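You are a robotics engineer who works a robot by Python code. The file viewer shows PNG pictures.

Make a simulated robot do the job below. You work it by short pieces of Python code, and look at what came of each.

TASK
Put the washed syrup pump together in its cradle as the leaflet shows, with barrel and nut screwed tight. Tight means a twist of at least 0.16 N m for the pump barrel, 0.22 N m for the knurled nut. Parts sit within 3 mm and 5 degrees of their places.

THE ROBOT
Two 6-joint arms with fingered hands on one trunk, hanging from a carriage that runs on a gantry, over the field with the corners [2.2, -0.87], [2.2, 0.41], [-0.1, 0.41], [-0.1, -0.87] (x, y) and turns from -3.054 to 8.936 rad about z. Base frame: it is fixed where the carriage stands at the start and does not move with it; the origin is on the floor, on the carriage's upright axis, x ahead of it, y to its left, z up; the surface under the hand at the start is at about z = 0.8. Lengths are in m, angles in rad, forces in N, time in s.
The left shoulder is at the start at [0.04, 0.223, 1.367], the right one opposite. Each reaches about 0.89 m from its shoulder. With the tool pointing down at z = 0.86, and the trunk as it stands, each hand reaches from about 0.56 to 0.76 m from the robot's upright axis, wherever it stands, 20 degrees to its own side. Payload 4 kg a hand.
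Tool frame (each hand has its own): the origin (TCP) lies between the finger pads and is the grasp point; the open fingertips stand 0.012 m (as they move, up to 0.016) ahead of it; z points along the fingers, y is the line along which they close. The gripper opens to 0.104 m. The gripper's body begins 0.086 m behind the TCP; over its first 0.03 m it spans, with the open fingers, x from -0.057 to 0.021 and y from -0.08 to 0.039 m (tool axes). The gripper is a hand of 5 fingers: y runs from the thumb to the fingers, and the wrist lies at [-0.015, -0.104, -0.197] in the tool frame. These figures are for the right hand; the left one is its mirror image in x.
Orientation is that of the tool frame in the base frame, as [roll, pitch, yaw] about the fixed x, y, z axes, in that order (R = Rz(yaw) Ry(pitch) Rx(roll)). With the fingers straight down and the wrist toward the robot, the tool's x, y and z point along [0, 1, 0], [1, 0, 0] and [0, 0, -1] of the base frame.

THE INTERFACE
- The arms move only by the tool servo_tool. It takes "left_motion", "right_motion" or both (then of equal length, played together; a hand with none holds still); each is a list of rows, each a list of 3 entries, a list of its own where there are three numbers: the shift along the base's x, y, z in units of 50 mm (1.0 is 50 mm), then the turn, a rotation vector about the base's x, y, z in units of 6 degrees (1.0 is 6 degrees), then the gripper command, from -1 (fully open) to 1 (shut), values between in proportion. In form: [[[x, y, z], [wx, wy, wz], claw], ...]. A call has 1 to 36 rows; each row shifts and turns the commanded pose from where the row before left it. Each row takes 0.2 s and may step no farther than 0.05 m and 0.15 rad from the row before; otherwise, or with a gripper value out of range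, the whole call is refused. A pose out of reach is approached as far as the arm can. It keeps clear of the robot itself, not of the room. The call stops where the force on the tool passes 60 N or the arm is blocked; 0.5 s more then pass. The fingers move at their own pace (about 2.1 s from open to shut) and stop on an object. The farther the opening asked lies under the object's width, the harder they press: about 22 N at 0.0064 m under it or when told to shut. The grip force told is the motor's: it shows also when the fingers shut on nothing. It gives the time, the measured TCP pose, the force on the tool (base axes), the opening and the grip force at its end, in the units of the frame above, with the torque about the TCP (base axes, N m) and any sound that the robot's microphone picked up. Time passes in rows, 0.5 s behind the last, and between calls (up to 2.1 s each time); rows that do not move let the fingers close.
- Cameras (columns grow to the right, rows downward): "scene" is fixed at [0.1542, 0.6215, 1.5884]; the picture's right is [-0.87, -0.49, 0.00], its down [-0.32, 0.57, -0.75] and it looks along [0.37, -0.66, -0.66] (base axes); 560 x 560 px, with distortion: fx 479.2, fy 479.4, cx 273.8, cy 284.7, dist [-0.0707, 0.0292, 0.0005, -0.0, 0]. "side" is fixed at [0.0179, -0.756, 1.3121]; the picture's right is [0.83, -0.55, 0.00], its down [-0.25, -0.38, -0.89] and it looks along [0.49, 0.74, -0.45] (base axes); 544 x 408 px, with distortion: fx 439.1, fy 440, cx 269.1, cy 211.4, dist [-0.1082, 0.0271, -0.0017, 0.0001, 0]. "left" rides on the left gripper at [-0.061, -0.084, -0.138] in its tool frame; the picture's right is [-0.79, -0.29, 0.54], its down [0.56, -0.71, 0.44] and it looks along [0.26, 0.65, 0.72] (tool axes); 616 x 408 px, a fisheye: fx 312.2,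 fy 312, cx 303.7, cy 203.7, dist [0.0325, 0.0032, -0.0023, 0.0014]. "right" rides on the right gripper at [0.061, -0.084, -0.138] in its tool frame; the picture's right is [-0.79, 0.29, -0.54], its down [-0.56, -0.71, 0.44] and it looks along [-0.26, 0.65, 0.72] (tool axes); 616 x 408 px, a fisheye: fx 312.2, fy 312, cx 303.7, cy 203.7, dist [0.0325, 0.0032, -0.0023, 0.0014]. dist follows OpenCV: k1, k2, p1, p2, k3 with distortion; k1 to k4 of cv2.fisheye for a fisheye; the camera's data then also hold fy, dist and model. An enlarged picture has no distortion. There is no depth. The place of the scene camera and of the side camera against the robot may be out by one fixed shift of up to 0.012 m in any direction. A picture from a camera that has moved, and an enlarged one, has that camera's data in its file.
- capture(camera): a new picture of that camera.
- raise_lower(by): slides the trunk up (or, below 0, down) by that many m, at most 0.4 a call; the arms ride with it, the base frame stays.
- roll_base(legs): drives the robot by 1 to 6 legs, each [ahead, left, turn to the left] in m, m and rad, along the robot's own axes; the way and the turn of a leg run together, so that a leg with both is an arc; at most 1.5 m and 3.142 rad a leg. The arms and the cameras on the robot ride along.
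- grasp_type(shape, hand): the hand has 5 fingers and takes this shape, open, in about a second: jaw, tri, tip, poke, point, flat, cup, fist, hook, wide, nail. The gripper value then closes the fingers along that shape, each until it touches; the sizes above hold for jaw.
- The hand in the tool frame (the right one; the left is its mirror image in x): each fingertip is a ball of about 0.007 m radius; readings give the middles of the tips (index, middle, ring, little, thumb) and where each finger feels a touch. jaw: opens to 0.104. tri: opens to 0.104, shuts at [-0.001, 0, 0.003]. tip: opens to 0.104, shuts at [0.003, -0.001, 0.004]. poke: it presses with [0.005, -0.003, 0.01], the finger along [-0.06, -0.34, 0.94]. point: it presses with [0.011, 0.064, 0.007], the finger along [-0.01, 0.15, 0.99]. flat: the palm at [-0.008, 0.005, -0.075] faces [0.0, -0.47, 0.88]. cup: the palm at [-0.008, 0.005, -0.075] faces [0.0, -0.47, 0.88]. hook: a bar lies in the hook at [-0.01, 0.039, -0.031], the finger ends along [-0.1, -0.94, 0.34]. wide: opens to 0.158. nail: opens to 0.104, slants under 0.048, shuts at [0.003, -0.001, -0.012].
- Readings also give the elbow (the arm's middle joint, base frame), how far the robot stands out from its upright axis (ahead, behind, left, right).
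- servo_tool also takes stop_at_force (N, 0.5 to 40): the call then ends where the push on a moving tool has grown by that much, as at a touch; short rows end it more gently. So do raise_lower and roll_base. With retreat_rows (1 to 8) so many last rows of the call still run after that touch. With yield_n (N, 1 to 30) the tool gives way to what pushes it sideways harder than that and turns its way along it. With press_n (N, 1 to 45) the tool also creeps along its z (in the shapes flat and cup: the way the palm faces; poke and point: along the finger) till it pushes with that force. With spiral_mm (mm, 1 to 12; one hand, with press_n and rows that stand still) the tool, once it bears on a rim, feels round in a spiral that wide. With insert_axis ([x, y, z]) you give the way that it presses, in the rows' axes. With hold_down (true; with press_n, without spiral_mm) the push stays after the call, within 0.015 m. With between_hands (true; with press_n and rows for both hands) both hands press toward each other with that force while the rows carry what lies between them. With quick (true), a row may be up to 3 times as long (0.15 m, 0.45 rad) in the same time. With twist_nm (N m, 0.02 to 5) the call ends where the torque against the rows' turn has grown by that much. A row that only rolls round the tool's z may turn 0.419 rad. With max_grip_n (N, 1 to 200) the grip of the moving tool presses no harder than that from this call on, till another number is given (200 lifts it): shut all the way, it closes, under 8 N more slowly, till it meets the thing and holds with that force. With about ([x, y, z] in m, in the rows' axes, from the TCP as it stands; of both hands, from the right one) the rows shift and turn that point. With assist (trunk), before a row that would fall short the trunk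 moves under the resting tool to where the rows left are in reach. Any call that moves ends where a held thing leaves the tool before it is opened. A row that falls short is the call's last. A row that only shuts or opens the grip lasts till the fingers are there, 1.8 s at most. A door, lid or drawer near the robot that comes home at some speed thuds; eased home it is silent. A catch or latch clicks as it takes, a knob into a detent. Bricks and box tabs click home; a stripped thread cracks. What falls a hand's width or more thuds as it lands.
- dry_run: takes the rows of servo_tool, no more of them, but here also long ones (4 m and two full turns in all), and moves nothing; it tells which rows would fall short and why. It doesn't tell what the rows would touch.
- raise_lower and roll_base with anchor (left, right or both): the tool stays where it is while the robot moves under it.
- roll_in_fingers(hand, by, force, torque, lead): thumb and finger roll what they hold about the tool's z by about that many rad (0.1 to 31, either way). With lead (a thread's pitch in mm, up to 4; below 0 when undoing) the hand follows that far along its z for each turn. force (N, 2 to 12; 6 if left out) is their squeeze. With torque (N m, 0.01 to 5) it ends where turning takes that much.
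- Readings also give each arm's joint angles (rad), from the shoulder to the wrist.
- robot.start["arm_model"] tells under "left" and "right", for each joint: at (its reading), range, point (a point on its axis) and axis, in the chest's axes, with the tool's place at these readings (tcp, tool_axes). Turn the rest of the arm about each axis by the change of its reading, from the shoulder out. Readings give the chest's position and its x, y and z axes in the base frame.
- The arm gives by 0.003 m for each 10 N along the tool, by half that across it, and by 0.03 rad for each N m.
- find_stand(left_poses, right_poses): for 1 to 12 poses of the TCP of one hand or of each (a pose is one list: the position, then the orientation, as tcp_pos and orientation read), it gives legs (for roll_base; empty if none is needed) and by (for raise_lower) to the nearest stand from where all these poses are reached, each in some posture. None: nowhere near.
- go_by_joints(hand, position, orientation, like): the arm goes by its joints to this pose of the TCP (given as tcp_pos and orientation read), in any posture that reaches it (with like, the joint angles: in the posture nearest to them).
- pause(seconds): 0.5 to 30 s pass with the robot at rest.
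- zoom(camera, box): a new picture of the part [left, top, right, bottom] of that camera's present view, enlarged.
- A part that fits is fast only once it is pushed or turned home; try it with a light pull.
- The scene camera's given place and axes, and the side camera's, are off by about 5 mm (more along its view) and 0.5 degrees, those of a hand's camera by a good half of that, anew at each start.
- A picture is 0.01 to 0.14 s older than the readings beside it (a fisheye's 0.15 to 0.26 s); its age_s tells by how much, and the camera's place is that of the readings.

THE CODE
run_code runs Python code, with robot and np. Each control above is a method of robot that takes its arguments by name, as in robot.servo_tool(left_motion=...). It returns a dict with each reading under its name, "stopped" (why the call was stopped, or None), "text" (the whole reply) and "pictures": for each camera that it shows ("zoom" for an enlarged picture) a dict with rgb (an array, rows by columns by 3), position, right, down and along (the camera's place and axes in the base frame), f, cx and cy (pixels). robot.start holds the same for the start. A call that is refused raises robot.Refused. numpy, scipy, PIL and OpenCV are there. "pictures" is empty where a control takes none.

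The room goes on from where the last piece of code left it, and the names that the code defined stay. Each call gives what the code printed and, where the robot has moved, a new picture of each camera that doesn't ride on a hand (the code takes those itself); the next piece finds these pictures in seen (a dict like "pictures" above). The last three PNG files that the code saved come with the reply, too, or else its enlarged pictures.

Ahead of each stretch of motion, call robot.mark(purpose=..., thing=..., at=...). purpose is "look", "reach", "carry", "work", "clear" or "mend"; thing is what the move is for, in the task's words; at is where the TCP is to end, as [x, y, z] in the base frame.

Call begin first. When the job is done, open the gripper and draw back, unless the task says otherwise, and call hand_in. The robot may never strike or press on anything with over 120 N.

Request:
begin()

```text
The code runs in /workdir/runs/start0.
clock: 0.0
left_tcp_pos: [0.5935, 0.4241, 1.0454]
left_orientation: [3.141, -0.001, 1.57]
left_force: [0.0, -1.1, 1.1]
left_torque: [0.01, 0.0, -0.03]
left_width: 0.1039
left_finger_force: 0.1
left_shape: jaw
left_fingertips: [[-0.0111, 0.0581, 0.0039], [0.0099, 0.0589, 0.0033], [0.0309, 0.0589, -0.0003], [0.0552, 0.0546, -0.0179], [0.0003, -0.0588, 0.0027]]
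left_joint angles: [0.471, 0.456, 0.0, 1.648, 0.45, -1.464, 0.033]
left_elbow: [0.2089, 0.3732, 1.103]
right_tcp_pos: [0.4494, -0.3425, 1.0456]
right_orientation: [3.142, 0.0, 1.571]
right_force: [-0.1, 0.8, 0.0]
right_torque: [-0.02, -0.01, 0.02]
right_width: 0.1036
right_finger_force: 0.0
right_shape: jaw
right_fingertips: [[0.0101, 0.0577, 0.0022], [-0.0101, 0.059, 0.0039], [-0.0312, 0.0597, 0.0001], [-0.0549, 0.0552, -0.018], [0.0003, -0.0596, 0.0019]]
right_joint angles: [-0.833, 2.056, 0.0, 2.232, 0.141, -0.623, 1.943]
right_elbow: [0.1811, -0.5257, 1.4529]
trunk travel left (down, up): [-0.7, 0.1]
robot x, y, heading: [-0.0012, -0.0008, 0.003]
stands out: [0.668, 0.094, 0.487, 0.609]
chest position: [-0.0, -0.0011, 1.3669]
chest axes: [[1.0, 0.0, 0.0], [0.0, 1.0, 0.0], [0.0, 0.0, 1.0]]
at 0 s; pictures: scene, side
```

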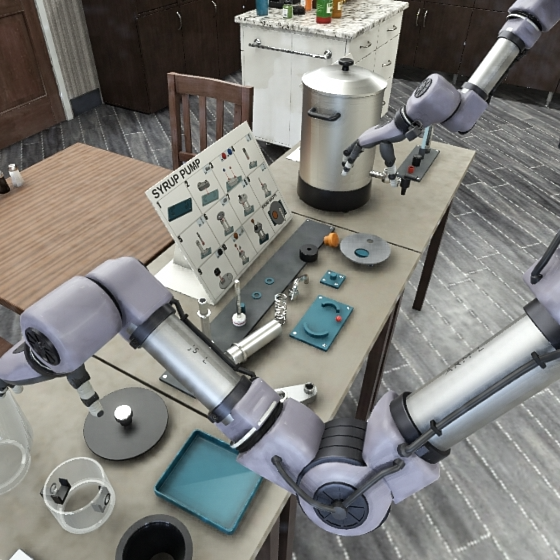

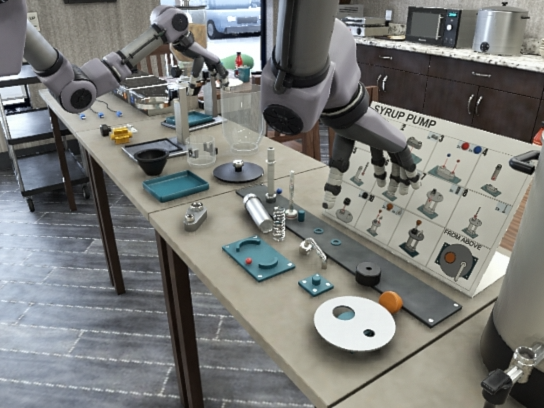

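```python
from PIL import Image
import os, json
def save(p,name):
    Image.fromarray(np.asarray(p['rgb']).astype(np.uint8)).save(name)
print(robot.start.keys())
print({k:(v if k!='rgb' else v.shape) for k,v in robot.start['pictures']['side'].items()})
print({k:(v if k!='rgb' else v.shape) for k,v in robot.start['pictures']['scene'].items()})
print(robot.start['arm_model'])
z=robot.zoom(camera='scene',box=[140,115,310,305])
save(z['pictures']['zoom'],'a.png')
print({k:(v if k!='rgb' else v.shape) for k,v in z['pictures']['zoom'].items()})
z=robot.zoom(camera='side',box=[320,100,540,300])
save(z['pictures']['zoom'],'b.png')
z=robot.zoom(camera='side',box=[170,140,420,360])
save(z['pictures']['zoom'],'c.png')
```

```text
dict_keys(['stopped', 'text', 'clock', 'left_tcp_pos', 'left_orientation', 'left_force', 'left_torque', 'left_width', 'left_finger_force', 'left_shape', 'left_fingertips', 'left_joint angles', 'left_elbow', 'right_tcp_pos', 'right_orientation', 'right_force', 'right_torque', 'right_width', 'right_finger_force', 'right_shape', 'right_fingertips', 'right_joint angles', 'right_elbow', 'trunk travel left (down, up)', 'robot x, y, heading', 'stands out', 'chest position', 'chest axes', 'pictures', 'arm_model'])
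{'position': array([ 0.0179, -0.756 ,  1.3121]), 'right': array([ 0.8334, -0.5526,  0.    ]), 'down': array([-0.2503, -0.3775, -0.8915]), 'along': array([ 0.4927,  0.743 , -0.453 ]), 'f': 439.1, 'cx': 269.1, 'cy': 211.4, 'fy': 440.0, 'dist': array([-1.082e-01,  2.710e-02, -1.700e-03,  1.000e-04,  0.000e+00]), 'model': 'radial', 'age_s': 0.134, 'rgb': (408, 544, 3)}
{'position': array([0.1542, 0.6215, 1.5884]), 'right': array([-0.8706, -0.492 ,  0.    ]), 'down': array([-0.3229,  0.5714, -0.7544]), 'along': array([ 0.3712, -0.6568, -0.6564]), 'f': 479.2, 'cx': 273.8, 'cy': 284.7, 'fy': 479.4, 'dist': array([-0.0707,  0.0292,  0.0005, -0.    ,  0.    ]), 'model': 'radial', 'age_s': 0.133, 'rgb': (560, 560, 3)}
{'left': {'at': [0.47054, 0.45483, 0.0, 1.64724, 0.44995, -1.46433, 0.03351], 'range': [[-1.15192, 2.96706], [-0.40143, 2.56563], [0.0, 0.0], [0.03491, 2.51327], [-2.86234, 2.86234], [-2.00713, 2.00713], [-3.00197, 3.00197]], 'point': [[0.04, 0.1524, 0.0], [0.04, 0.223, 0.0], [0.082, 0.2683, -0.0826], [0.2071, 0.3741, -0.2618], [0.3063, 0.3841, -0.2342], [0.4881, 0.4396, -0.1252], [0.5212, 0.4396, -0.1691]], 'axis': [[0.0, -1.0, 0.0], [0.8913, 0.0, 0.4533], [0.0, 0.0, 0.0], [0.1991, -0.8984, -0.3915], [-0.8576, 0.0335, -0.5132], [-0.0269, -0.9994, -0.0203], [-0.6018, 0.0, 0.7987]], 'slides': [False, False, False, False, False, False, False], 'tcp': [0.5925, 0.4246, -0.3224], 'tool_axes': [[0.0001, 1.0, 0.0001], [1.0, -0.0001, 0.0], [0.0, 0.0001, -1.0]]}, 'right': {'at': [-0.83182, 2.05582, 0.0, 2.23297, 0.14155, -0.62326, 1.94238], 'range': [[-1.15192, 2.96706], [-0.40143, 2.56563], [0.0, 0.0], [0.03491, 2.51327], [-2.86234, 2.86234], [-2.00713, 2.00713], [-3.00197, 3.00197]], 'point': [[0.04, -0.1523, 0.0], [0.04, -0.223, 0.0], [0.0756, -0.3143, 0.0324], [0.179, -0.5274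, 0.0857], [0.2313, -0.4948, 0.0027], [0.3449, -0.3579, -0.1252], [0.378, -0.3579, -0.1691]], 'axis': [[0.0, -1.0, 0.0], [-0.6735, 0.0, 0.7391], [0.0, 0.0, 0.0], [0.6539, 0.4662, 0.5959], [0.3194, 0.5439, -0.776], [0.7442, 0.363, 0.5607], [0.6018, 0.0, -0.7987]], 'slides': [False, False, False, False, False, False, False], 'tcp': [0.4494, -0.3428, -0.3224], 'tool_axes': [[0.0, 1.0, 0.0], [1.0, 0.0, 0.0], [0.0, 0.0, -1.0]]}}
{'position': array([0.1542, 0.6215, 1.5884]), 'right': array([-0.8706, -0.492 ,  0.    ]), 'down': array([-0.3229,  0.5714, -0.7544]), 'along': array([ 0.3712, -0.6568, -0.6564]), 'f': 1394.4, 'cx': 424.0, 'cy': 500.5, 'age_s': 0.133, 'rgb': (560, 560, 3)}
at 0 s; pictures: a.png, b.png, c.png
```

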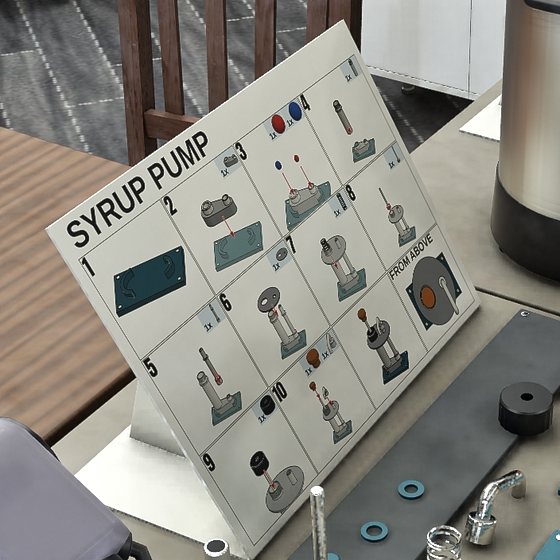

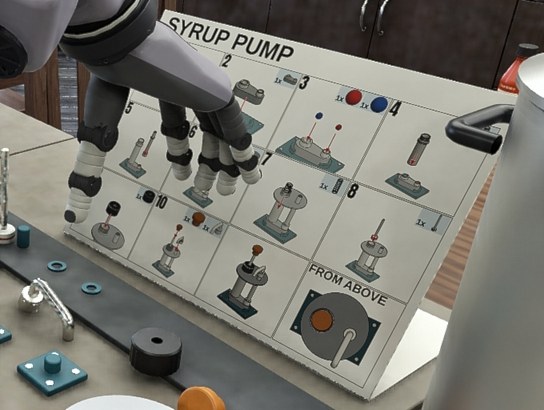

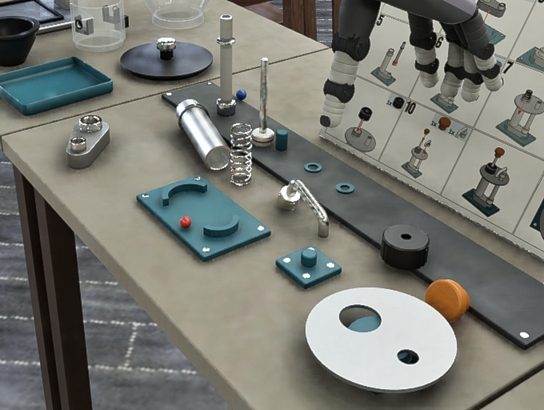

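```python
r=robot.capture(camera='right'); save(r['pictures']['right'],'a.png')
print({k:(v if k!='rgb' else v.shape) for k,v in r['pictures']['right'].items()})
r=robot.capture(camera='left'); save(r['pictures']['left'],'b.png')
print({k:(v if k!='rgb' else v.shape) for k,v in r['pictures']['left'].items()})
```

```text
{'position': array([ 0.3648, -0.2809,  1.1827]), 'right': array([ 0.2885, -0.788 ,  0.5438]), 'down': array([-0.7055, -0.559 , -0.4356]), 'along': array([ 0.6473, -0.258 , -0.7172]), 'f': 312.2, 'cx': 303.7, 'cy': 203.7, 'fy': 312.0, 'dist': array([ 0.0325,  0.0032, -0.0023,  0.0014]), 'model': 'fisheye', 'age_s': 0.184, 'rgb': (408, 616, 3)}
{'position': array([0.509 , 0.3636, 1.1805]), 'right': array([-0.2886, -0.789 , -0.5425]), 'down': array([-0.7058,  0.5582, -0.4363]), 'along': array([ 0.647 ,  0.257 , -0.7179]), 'f': 312.2, 'cx': 303.7, 'cy': 203.7, 'fy': 312.0, 'dist': array([ 0.0325,  0.0032, -0.0023,  0.0014]), 'model': 'fisheye', 'age_s': 0.2, 'rgb': (408, 616, 3)}
at 0 s; pictures: a.png, b.png
```

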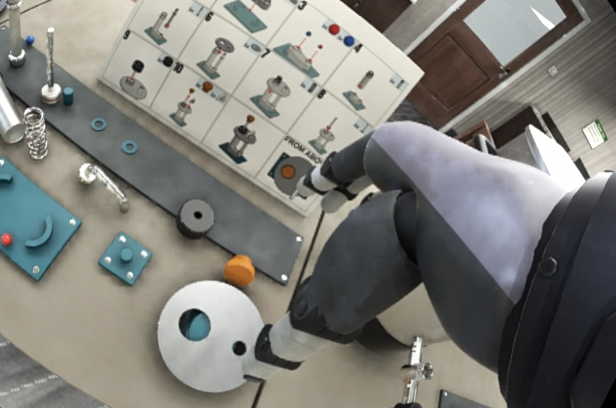

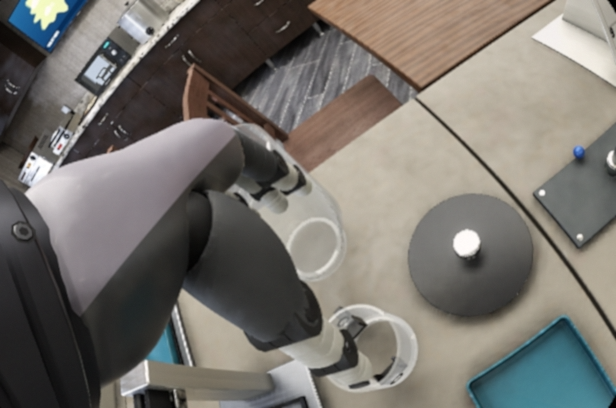

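```python
def Z(cam,box,name=None,scale=1):
    z=robot.zoom(camera=cam,box=[int(b) for b in box])['pictures']['zoom']
    if name:
        im=Image.fromarray(np.asarray(z['rgb']).astype(np.uint8))
        if scale!=1: im=im.resize((int(im.width*scale),int(im.height*scale)),Image.LANCZOS)
        im.save(name)
    return z
Z('scene',[150,150,240,240],'a.png',1.6)
Z('scene',[200,125,290,215],'b.png',1.6)
Z('scene',[180,205,270,295],'c.png',1.6)
```

```text
at 0 s; pictures: a.png, b.png, c.png
```

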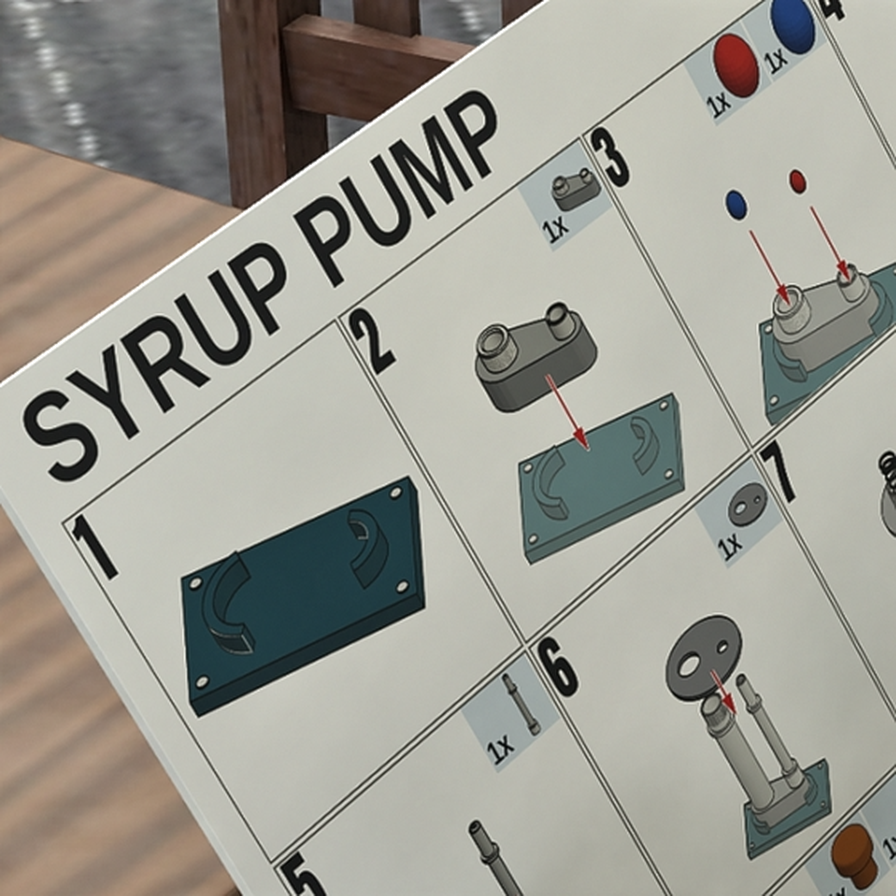

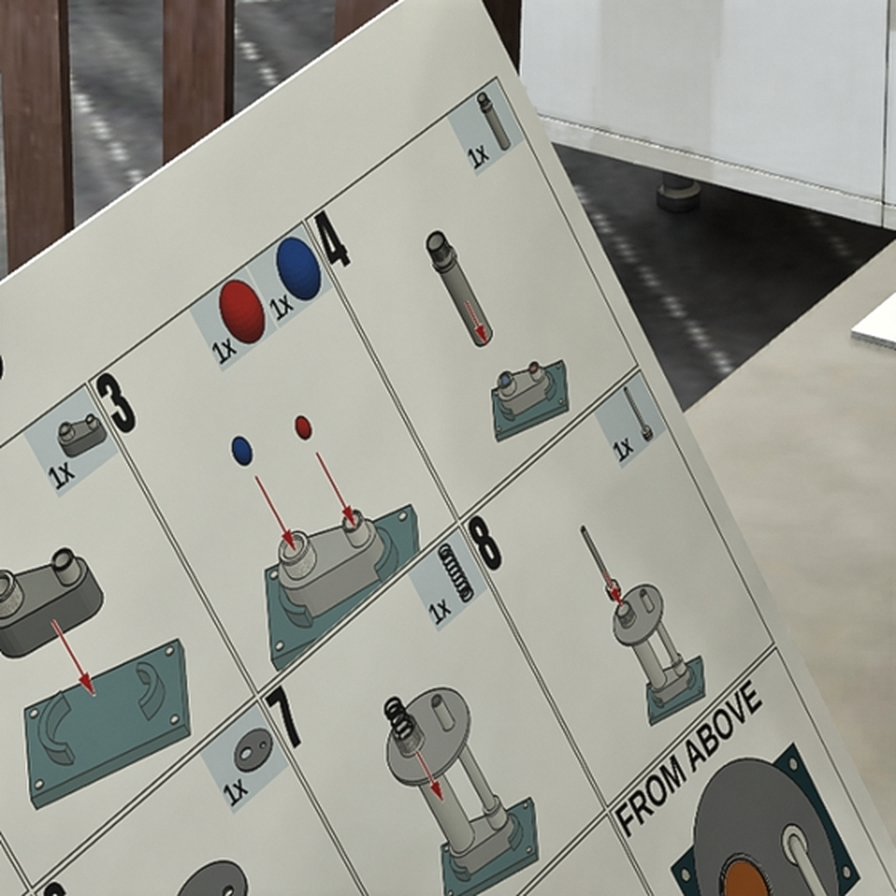

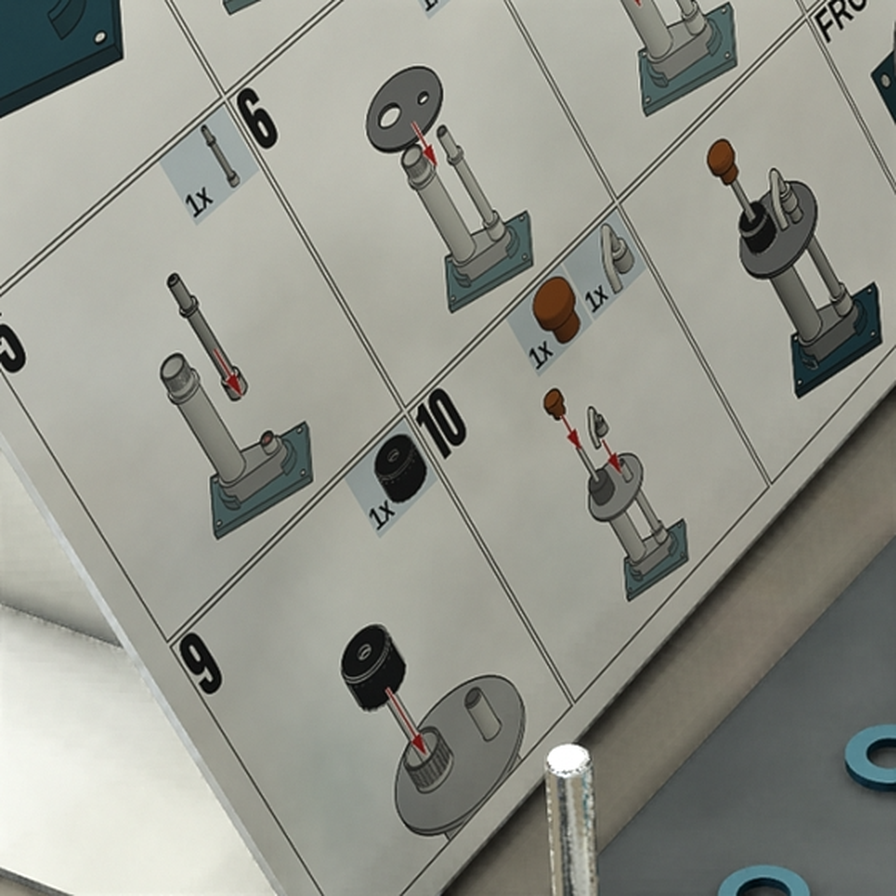

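```python
Z('side',[405,125,495,192],'a.png',1.8)
Z('side',[405,170,505,245],'b.png',1.8)
Z('side',[390,215,490,290],'c.png',1.8)
```

```text
at 0 s; pictures: a.png, b.png, c.png
```

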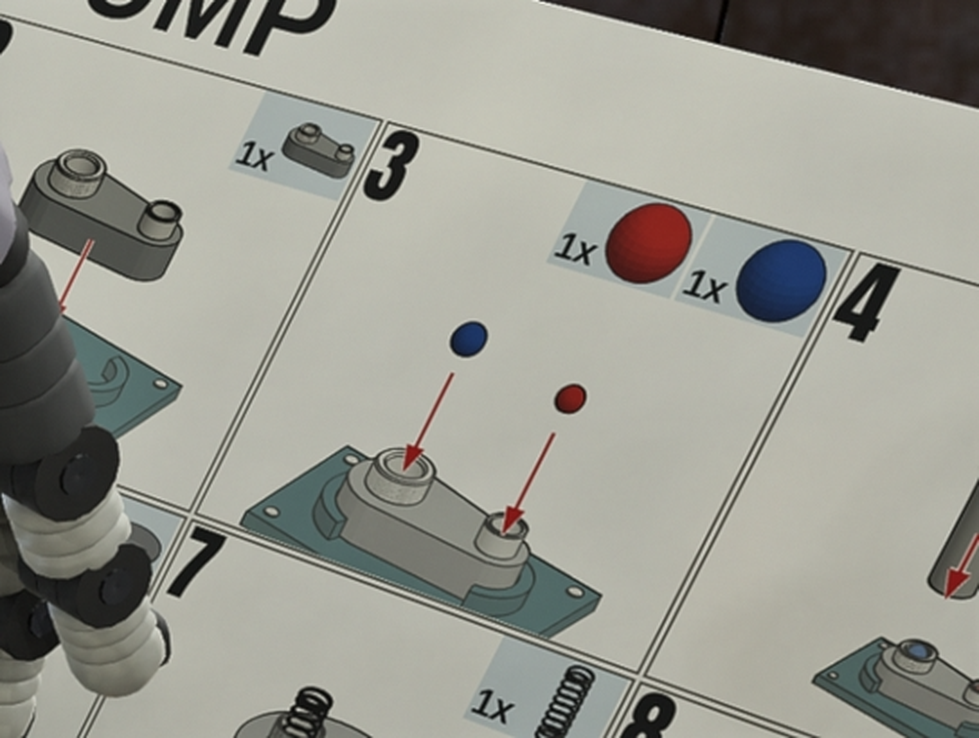

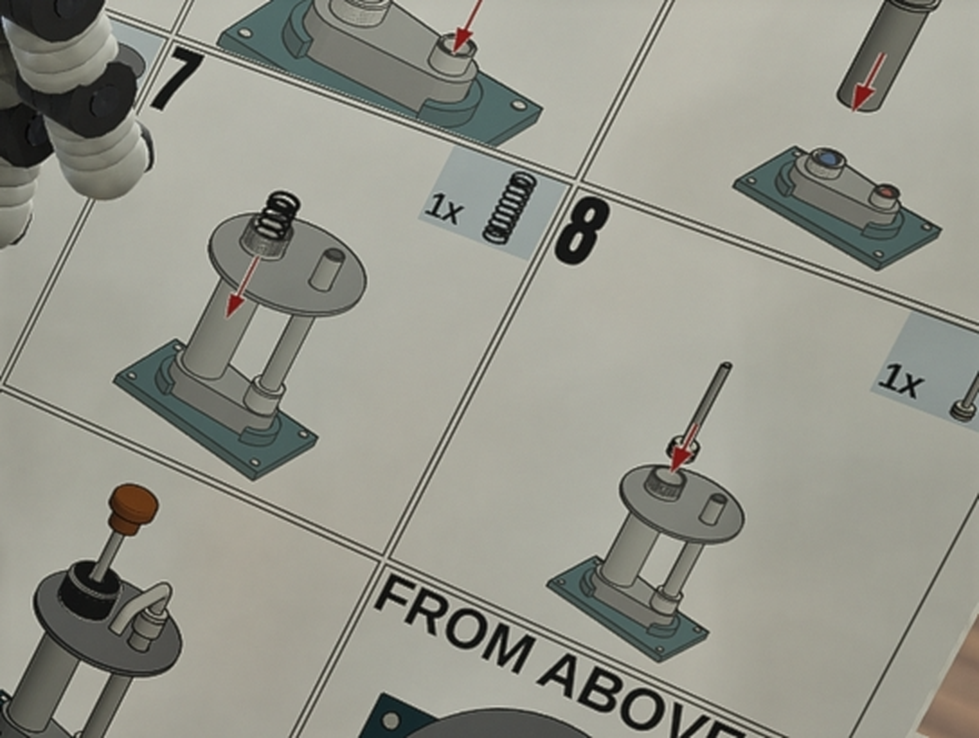

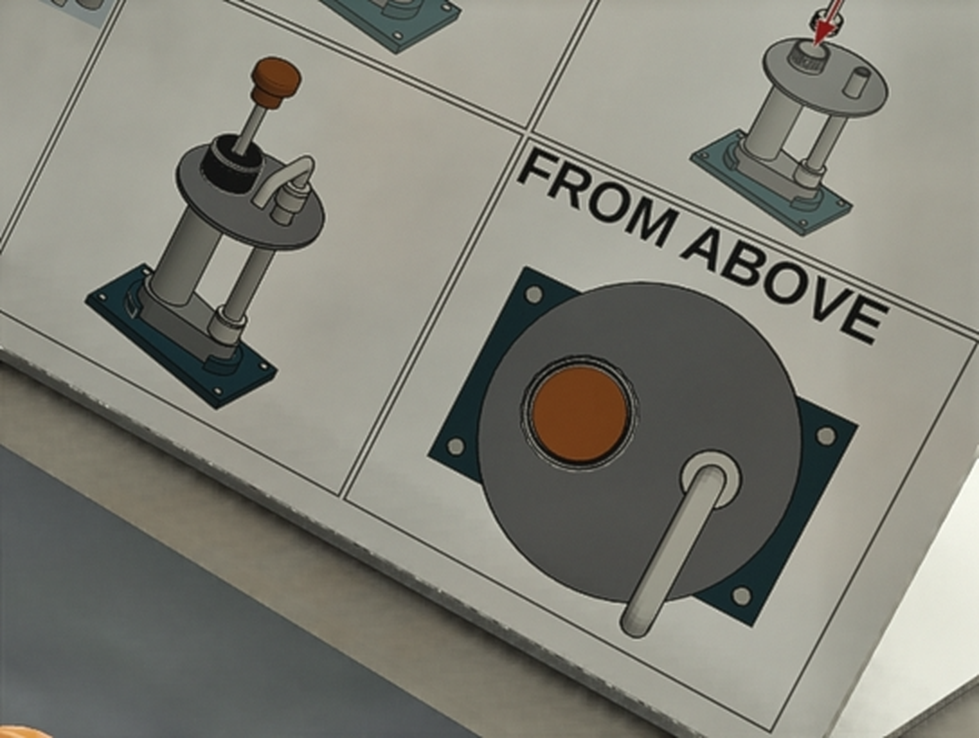

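```python
Z('side',[225,140,325,250],'a.png',2)
Z('side',[170,190,300,290],'b.png',2)
Z('side',[290,230,420,360],'c.png',2)
```

```text
at 0 s; pictures: a.png, b.png, c.png
```

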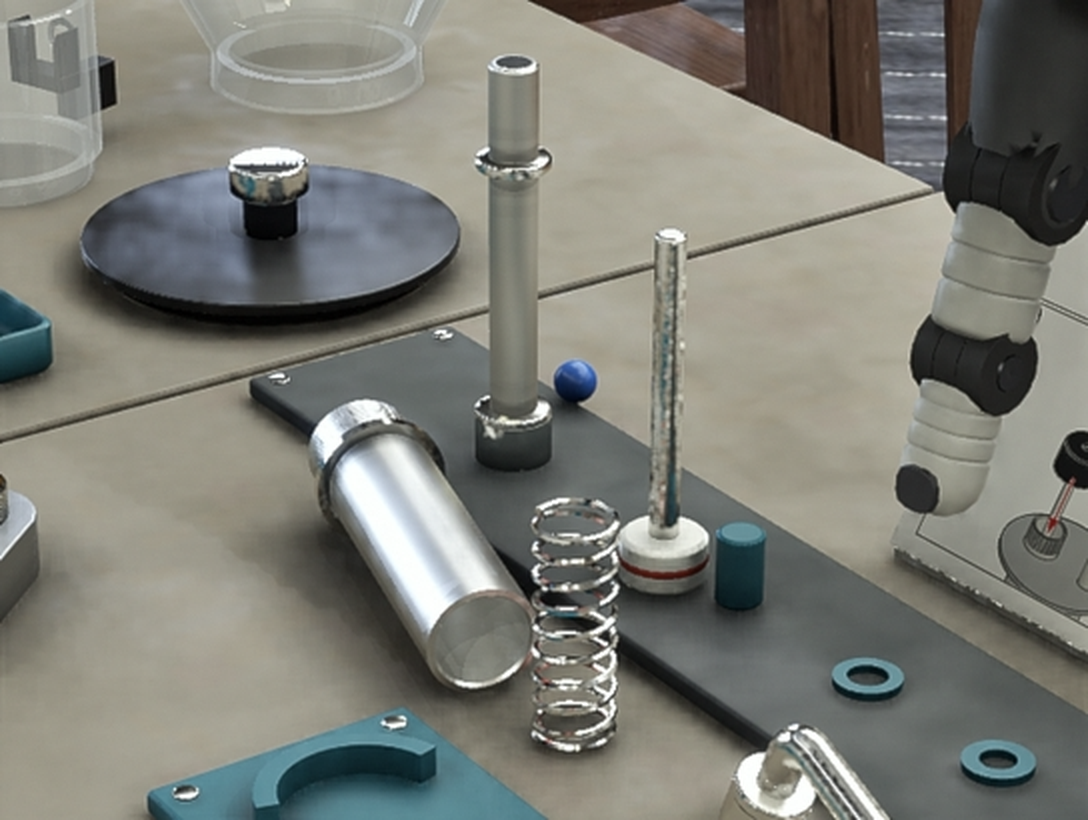

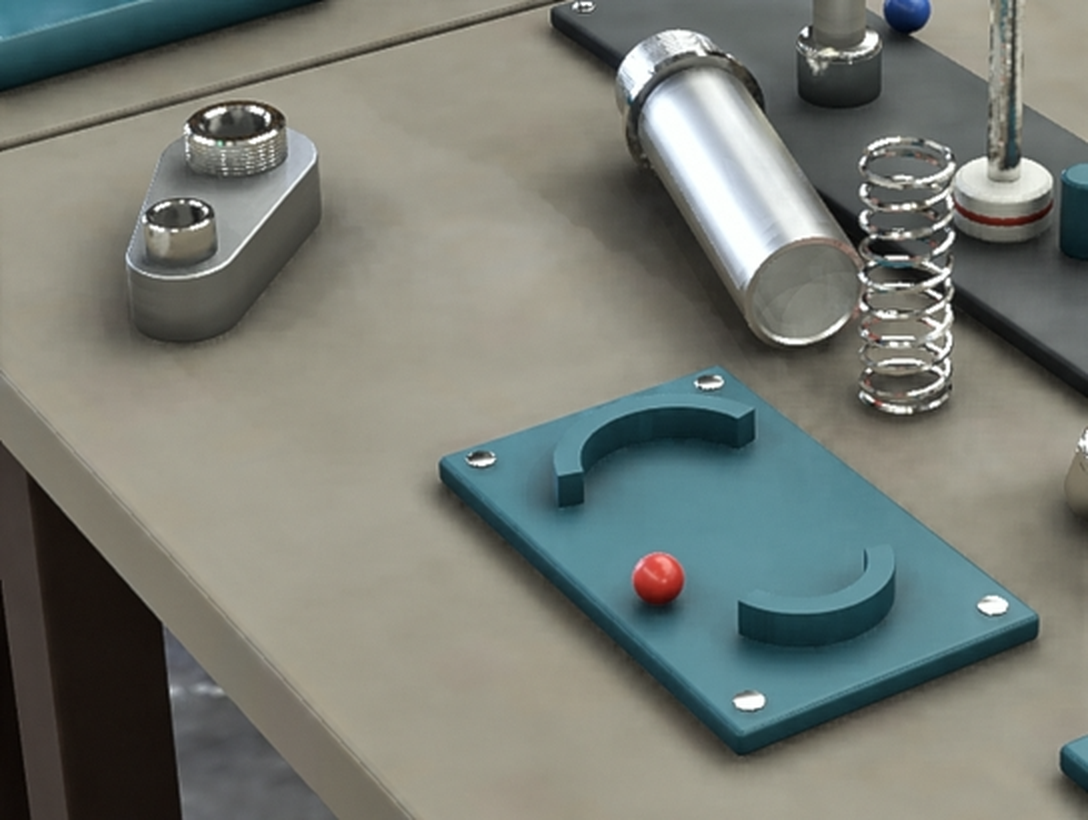

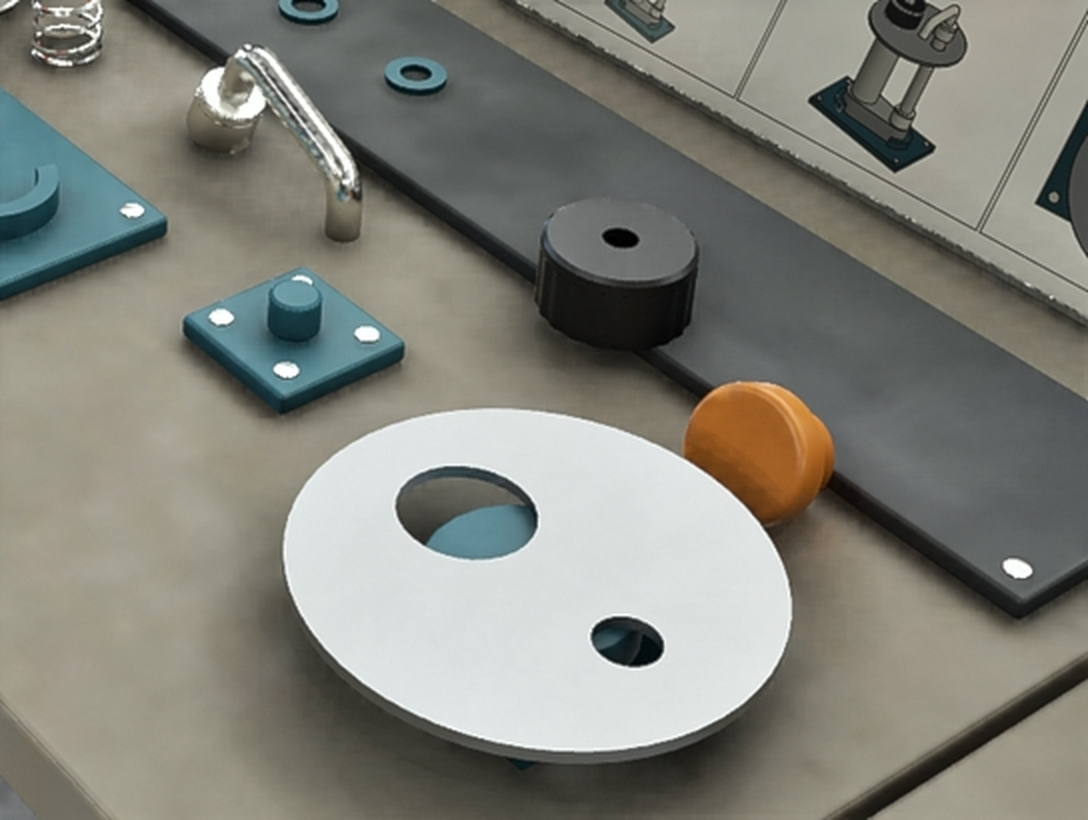

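```python
Z('scene',[185,265,295,375],'a.png',1.8)
Z('scene',[265,260,365,360],'b.png',1.8)
Z('scene',[290,200,400,310],'c.png',1.8)
```

```text
at 0 s; pictures: a.png, b.png, c.png
```

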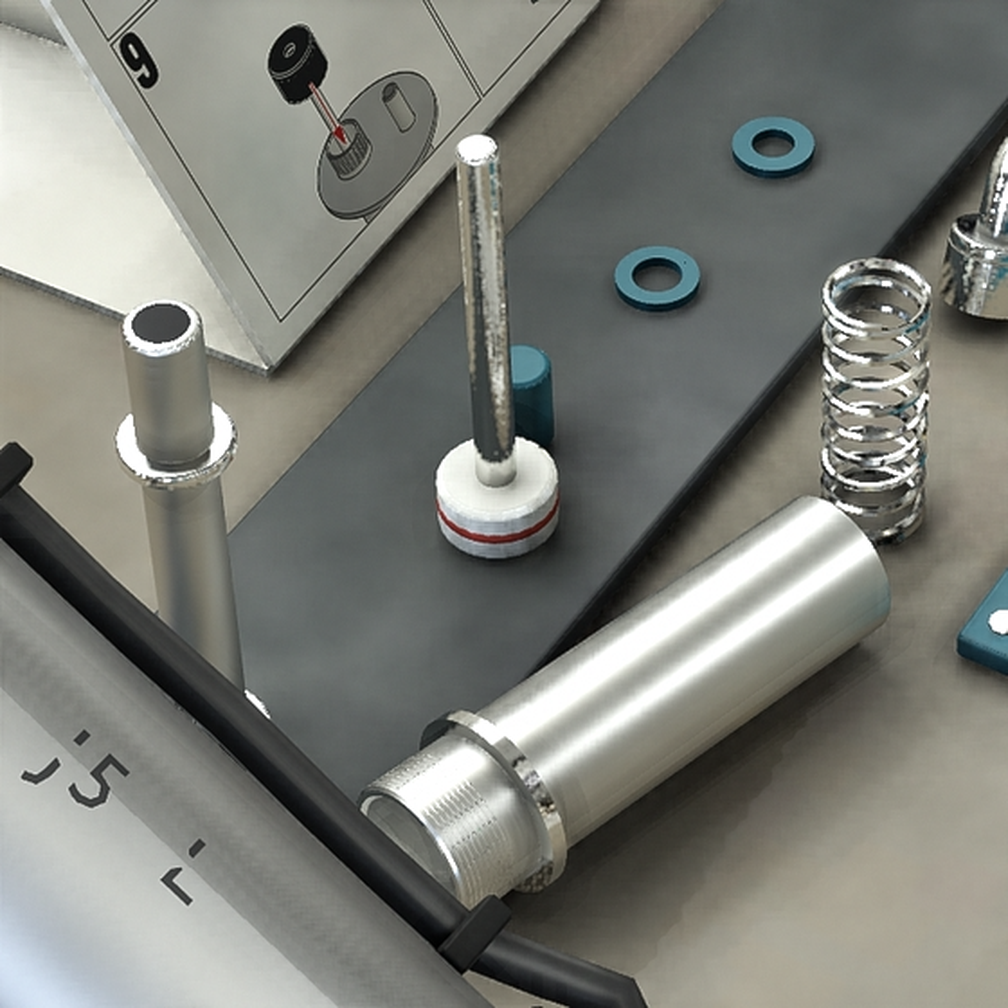

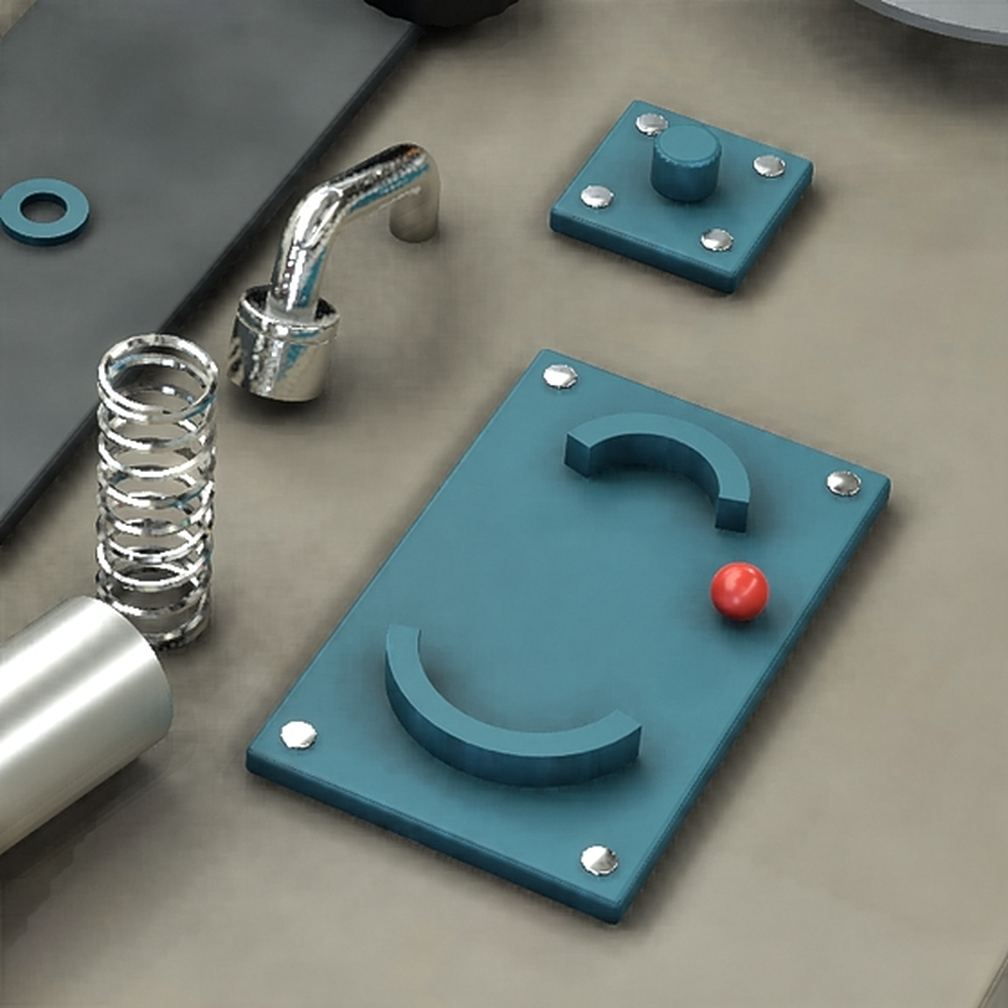

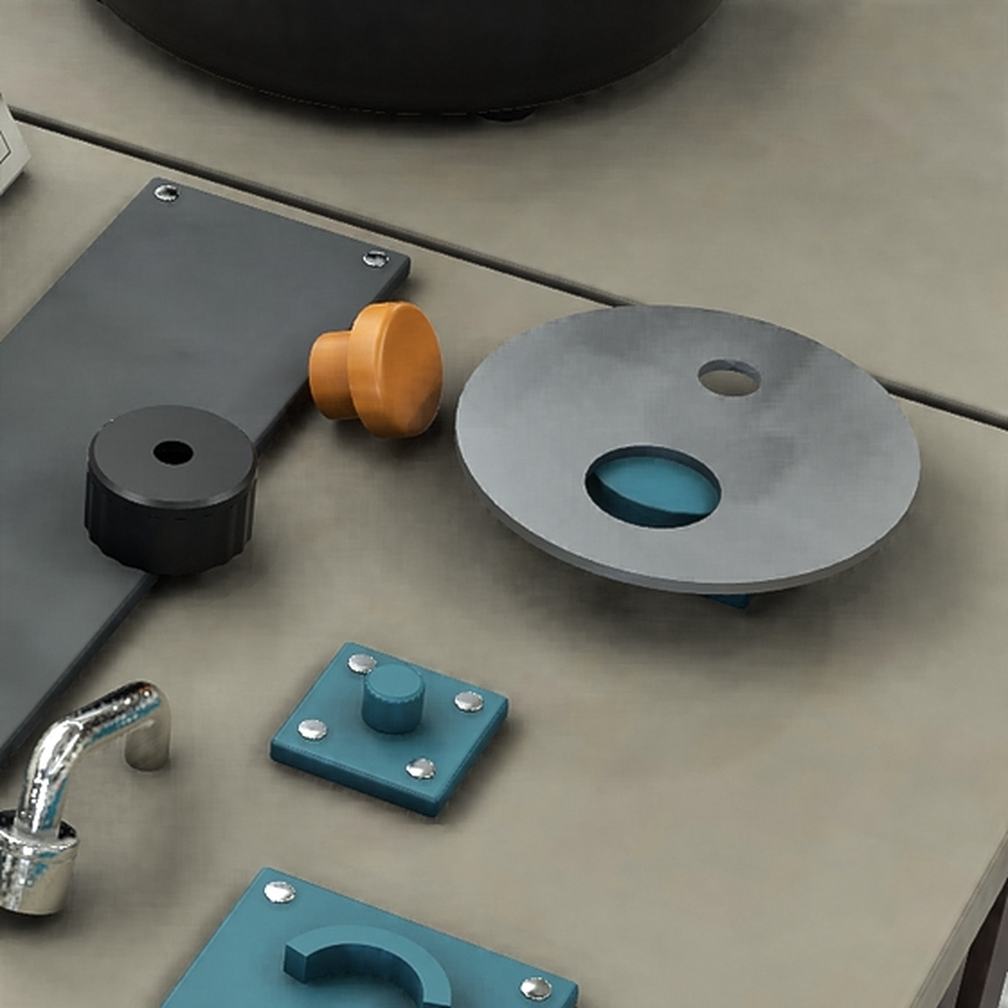

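```python
Z('right',[0,0,150,170],'a.png',2)
Z('right',[0,140,170,300],'b.png',2)
Z('right',[140,180,300,400],'c.png',2)
```

```text
at 0 s; pictures: a.png, b.png, c.png
```

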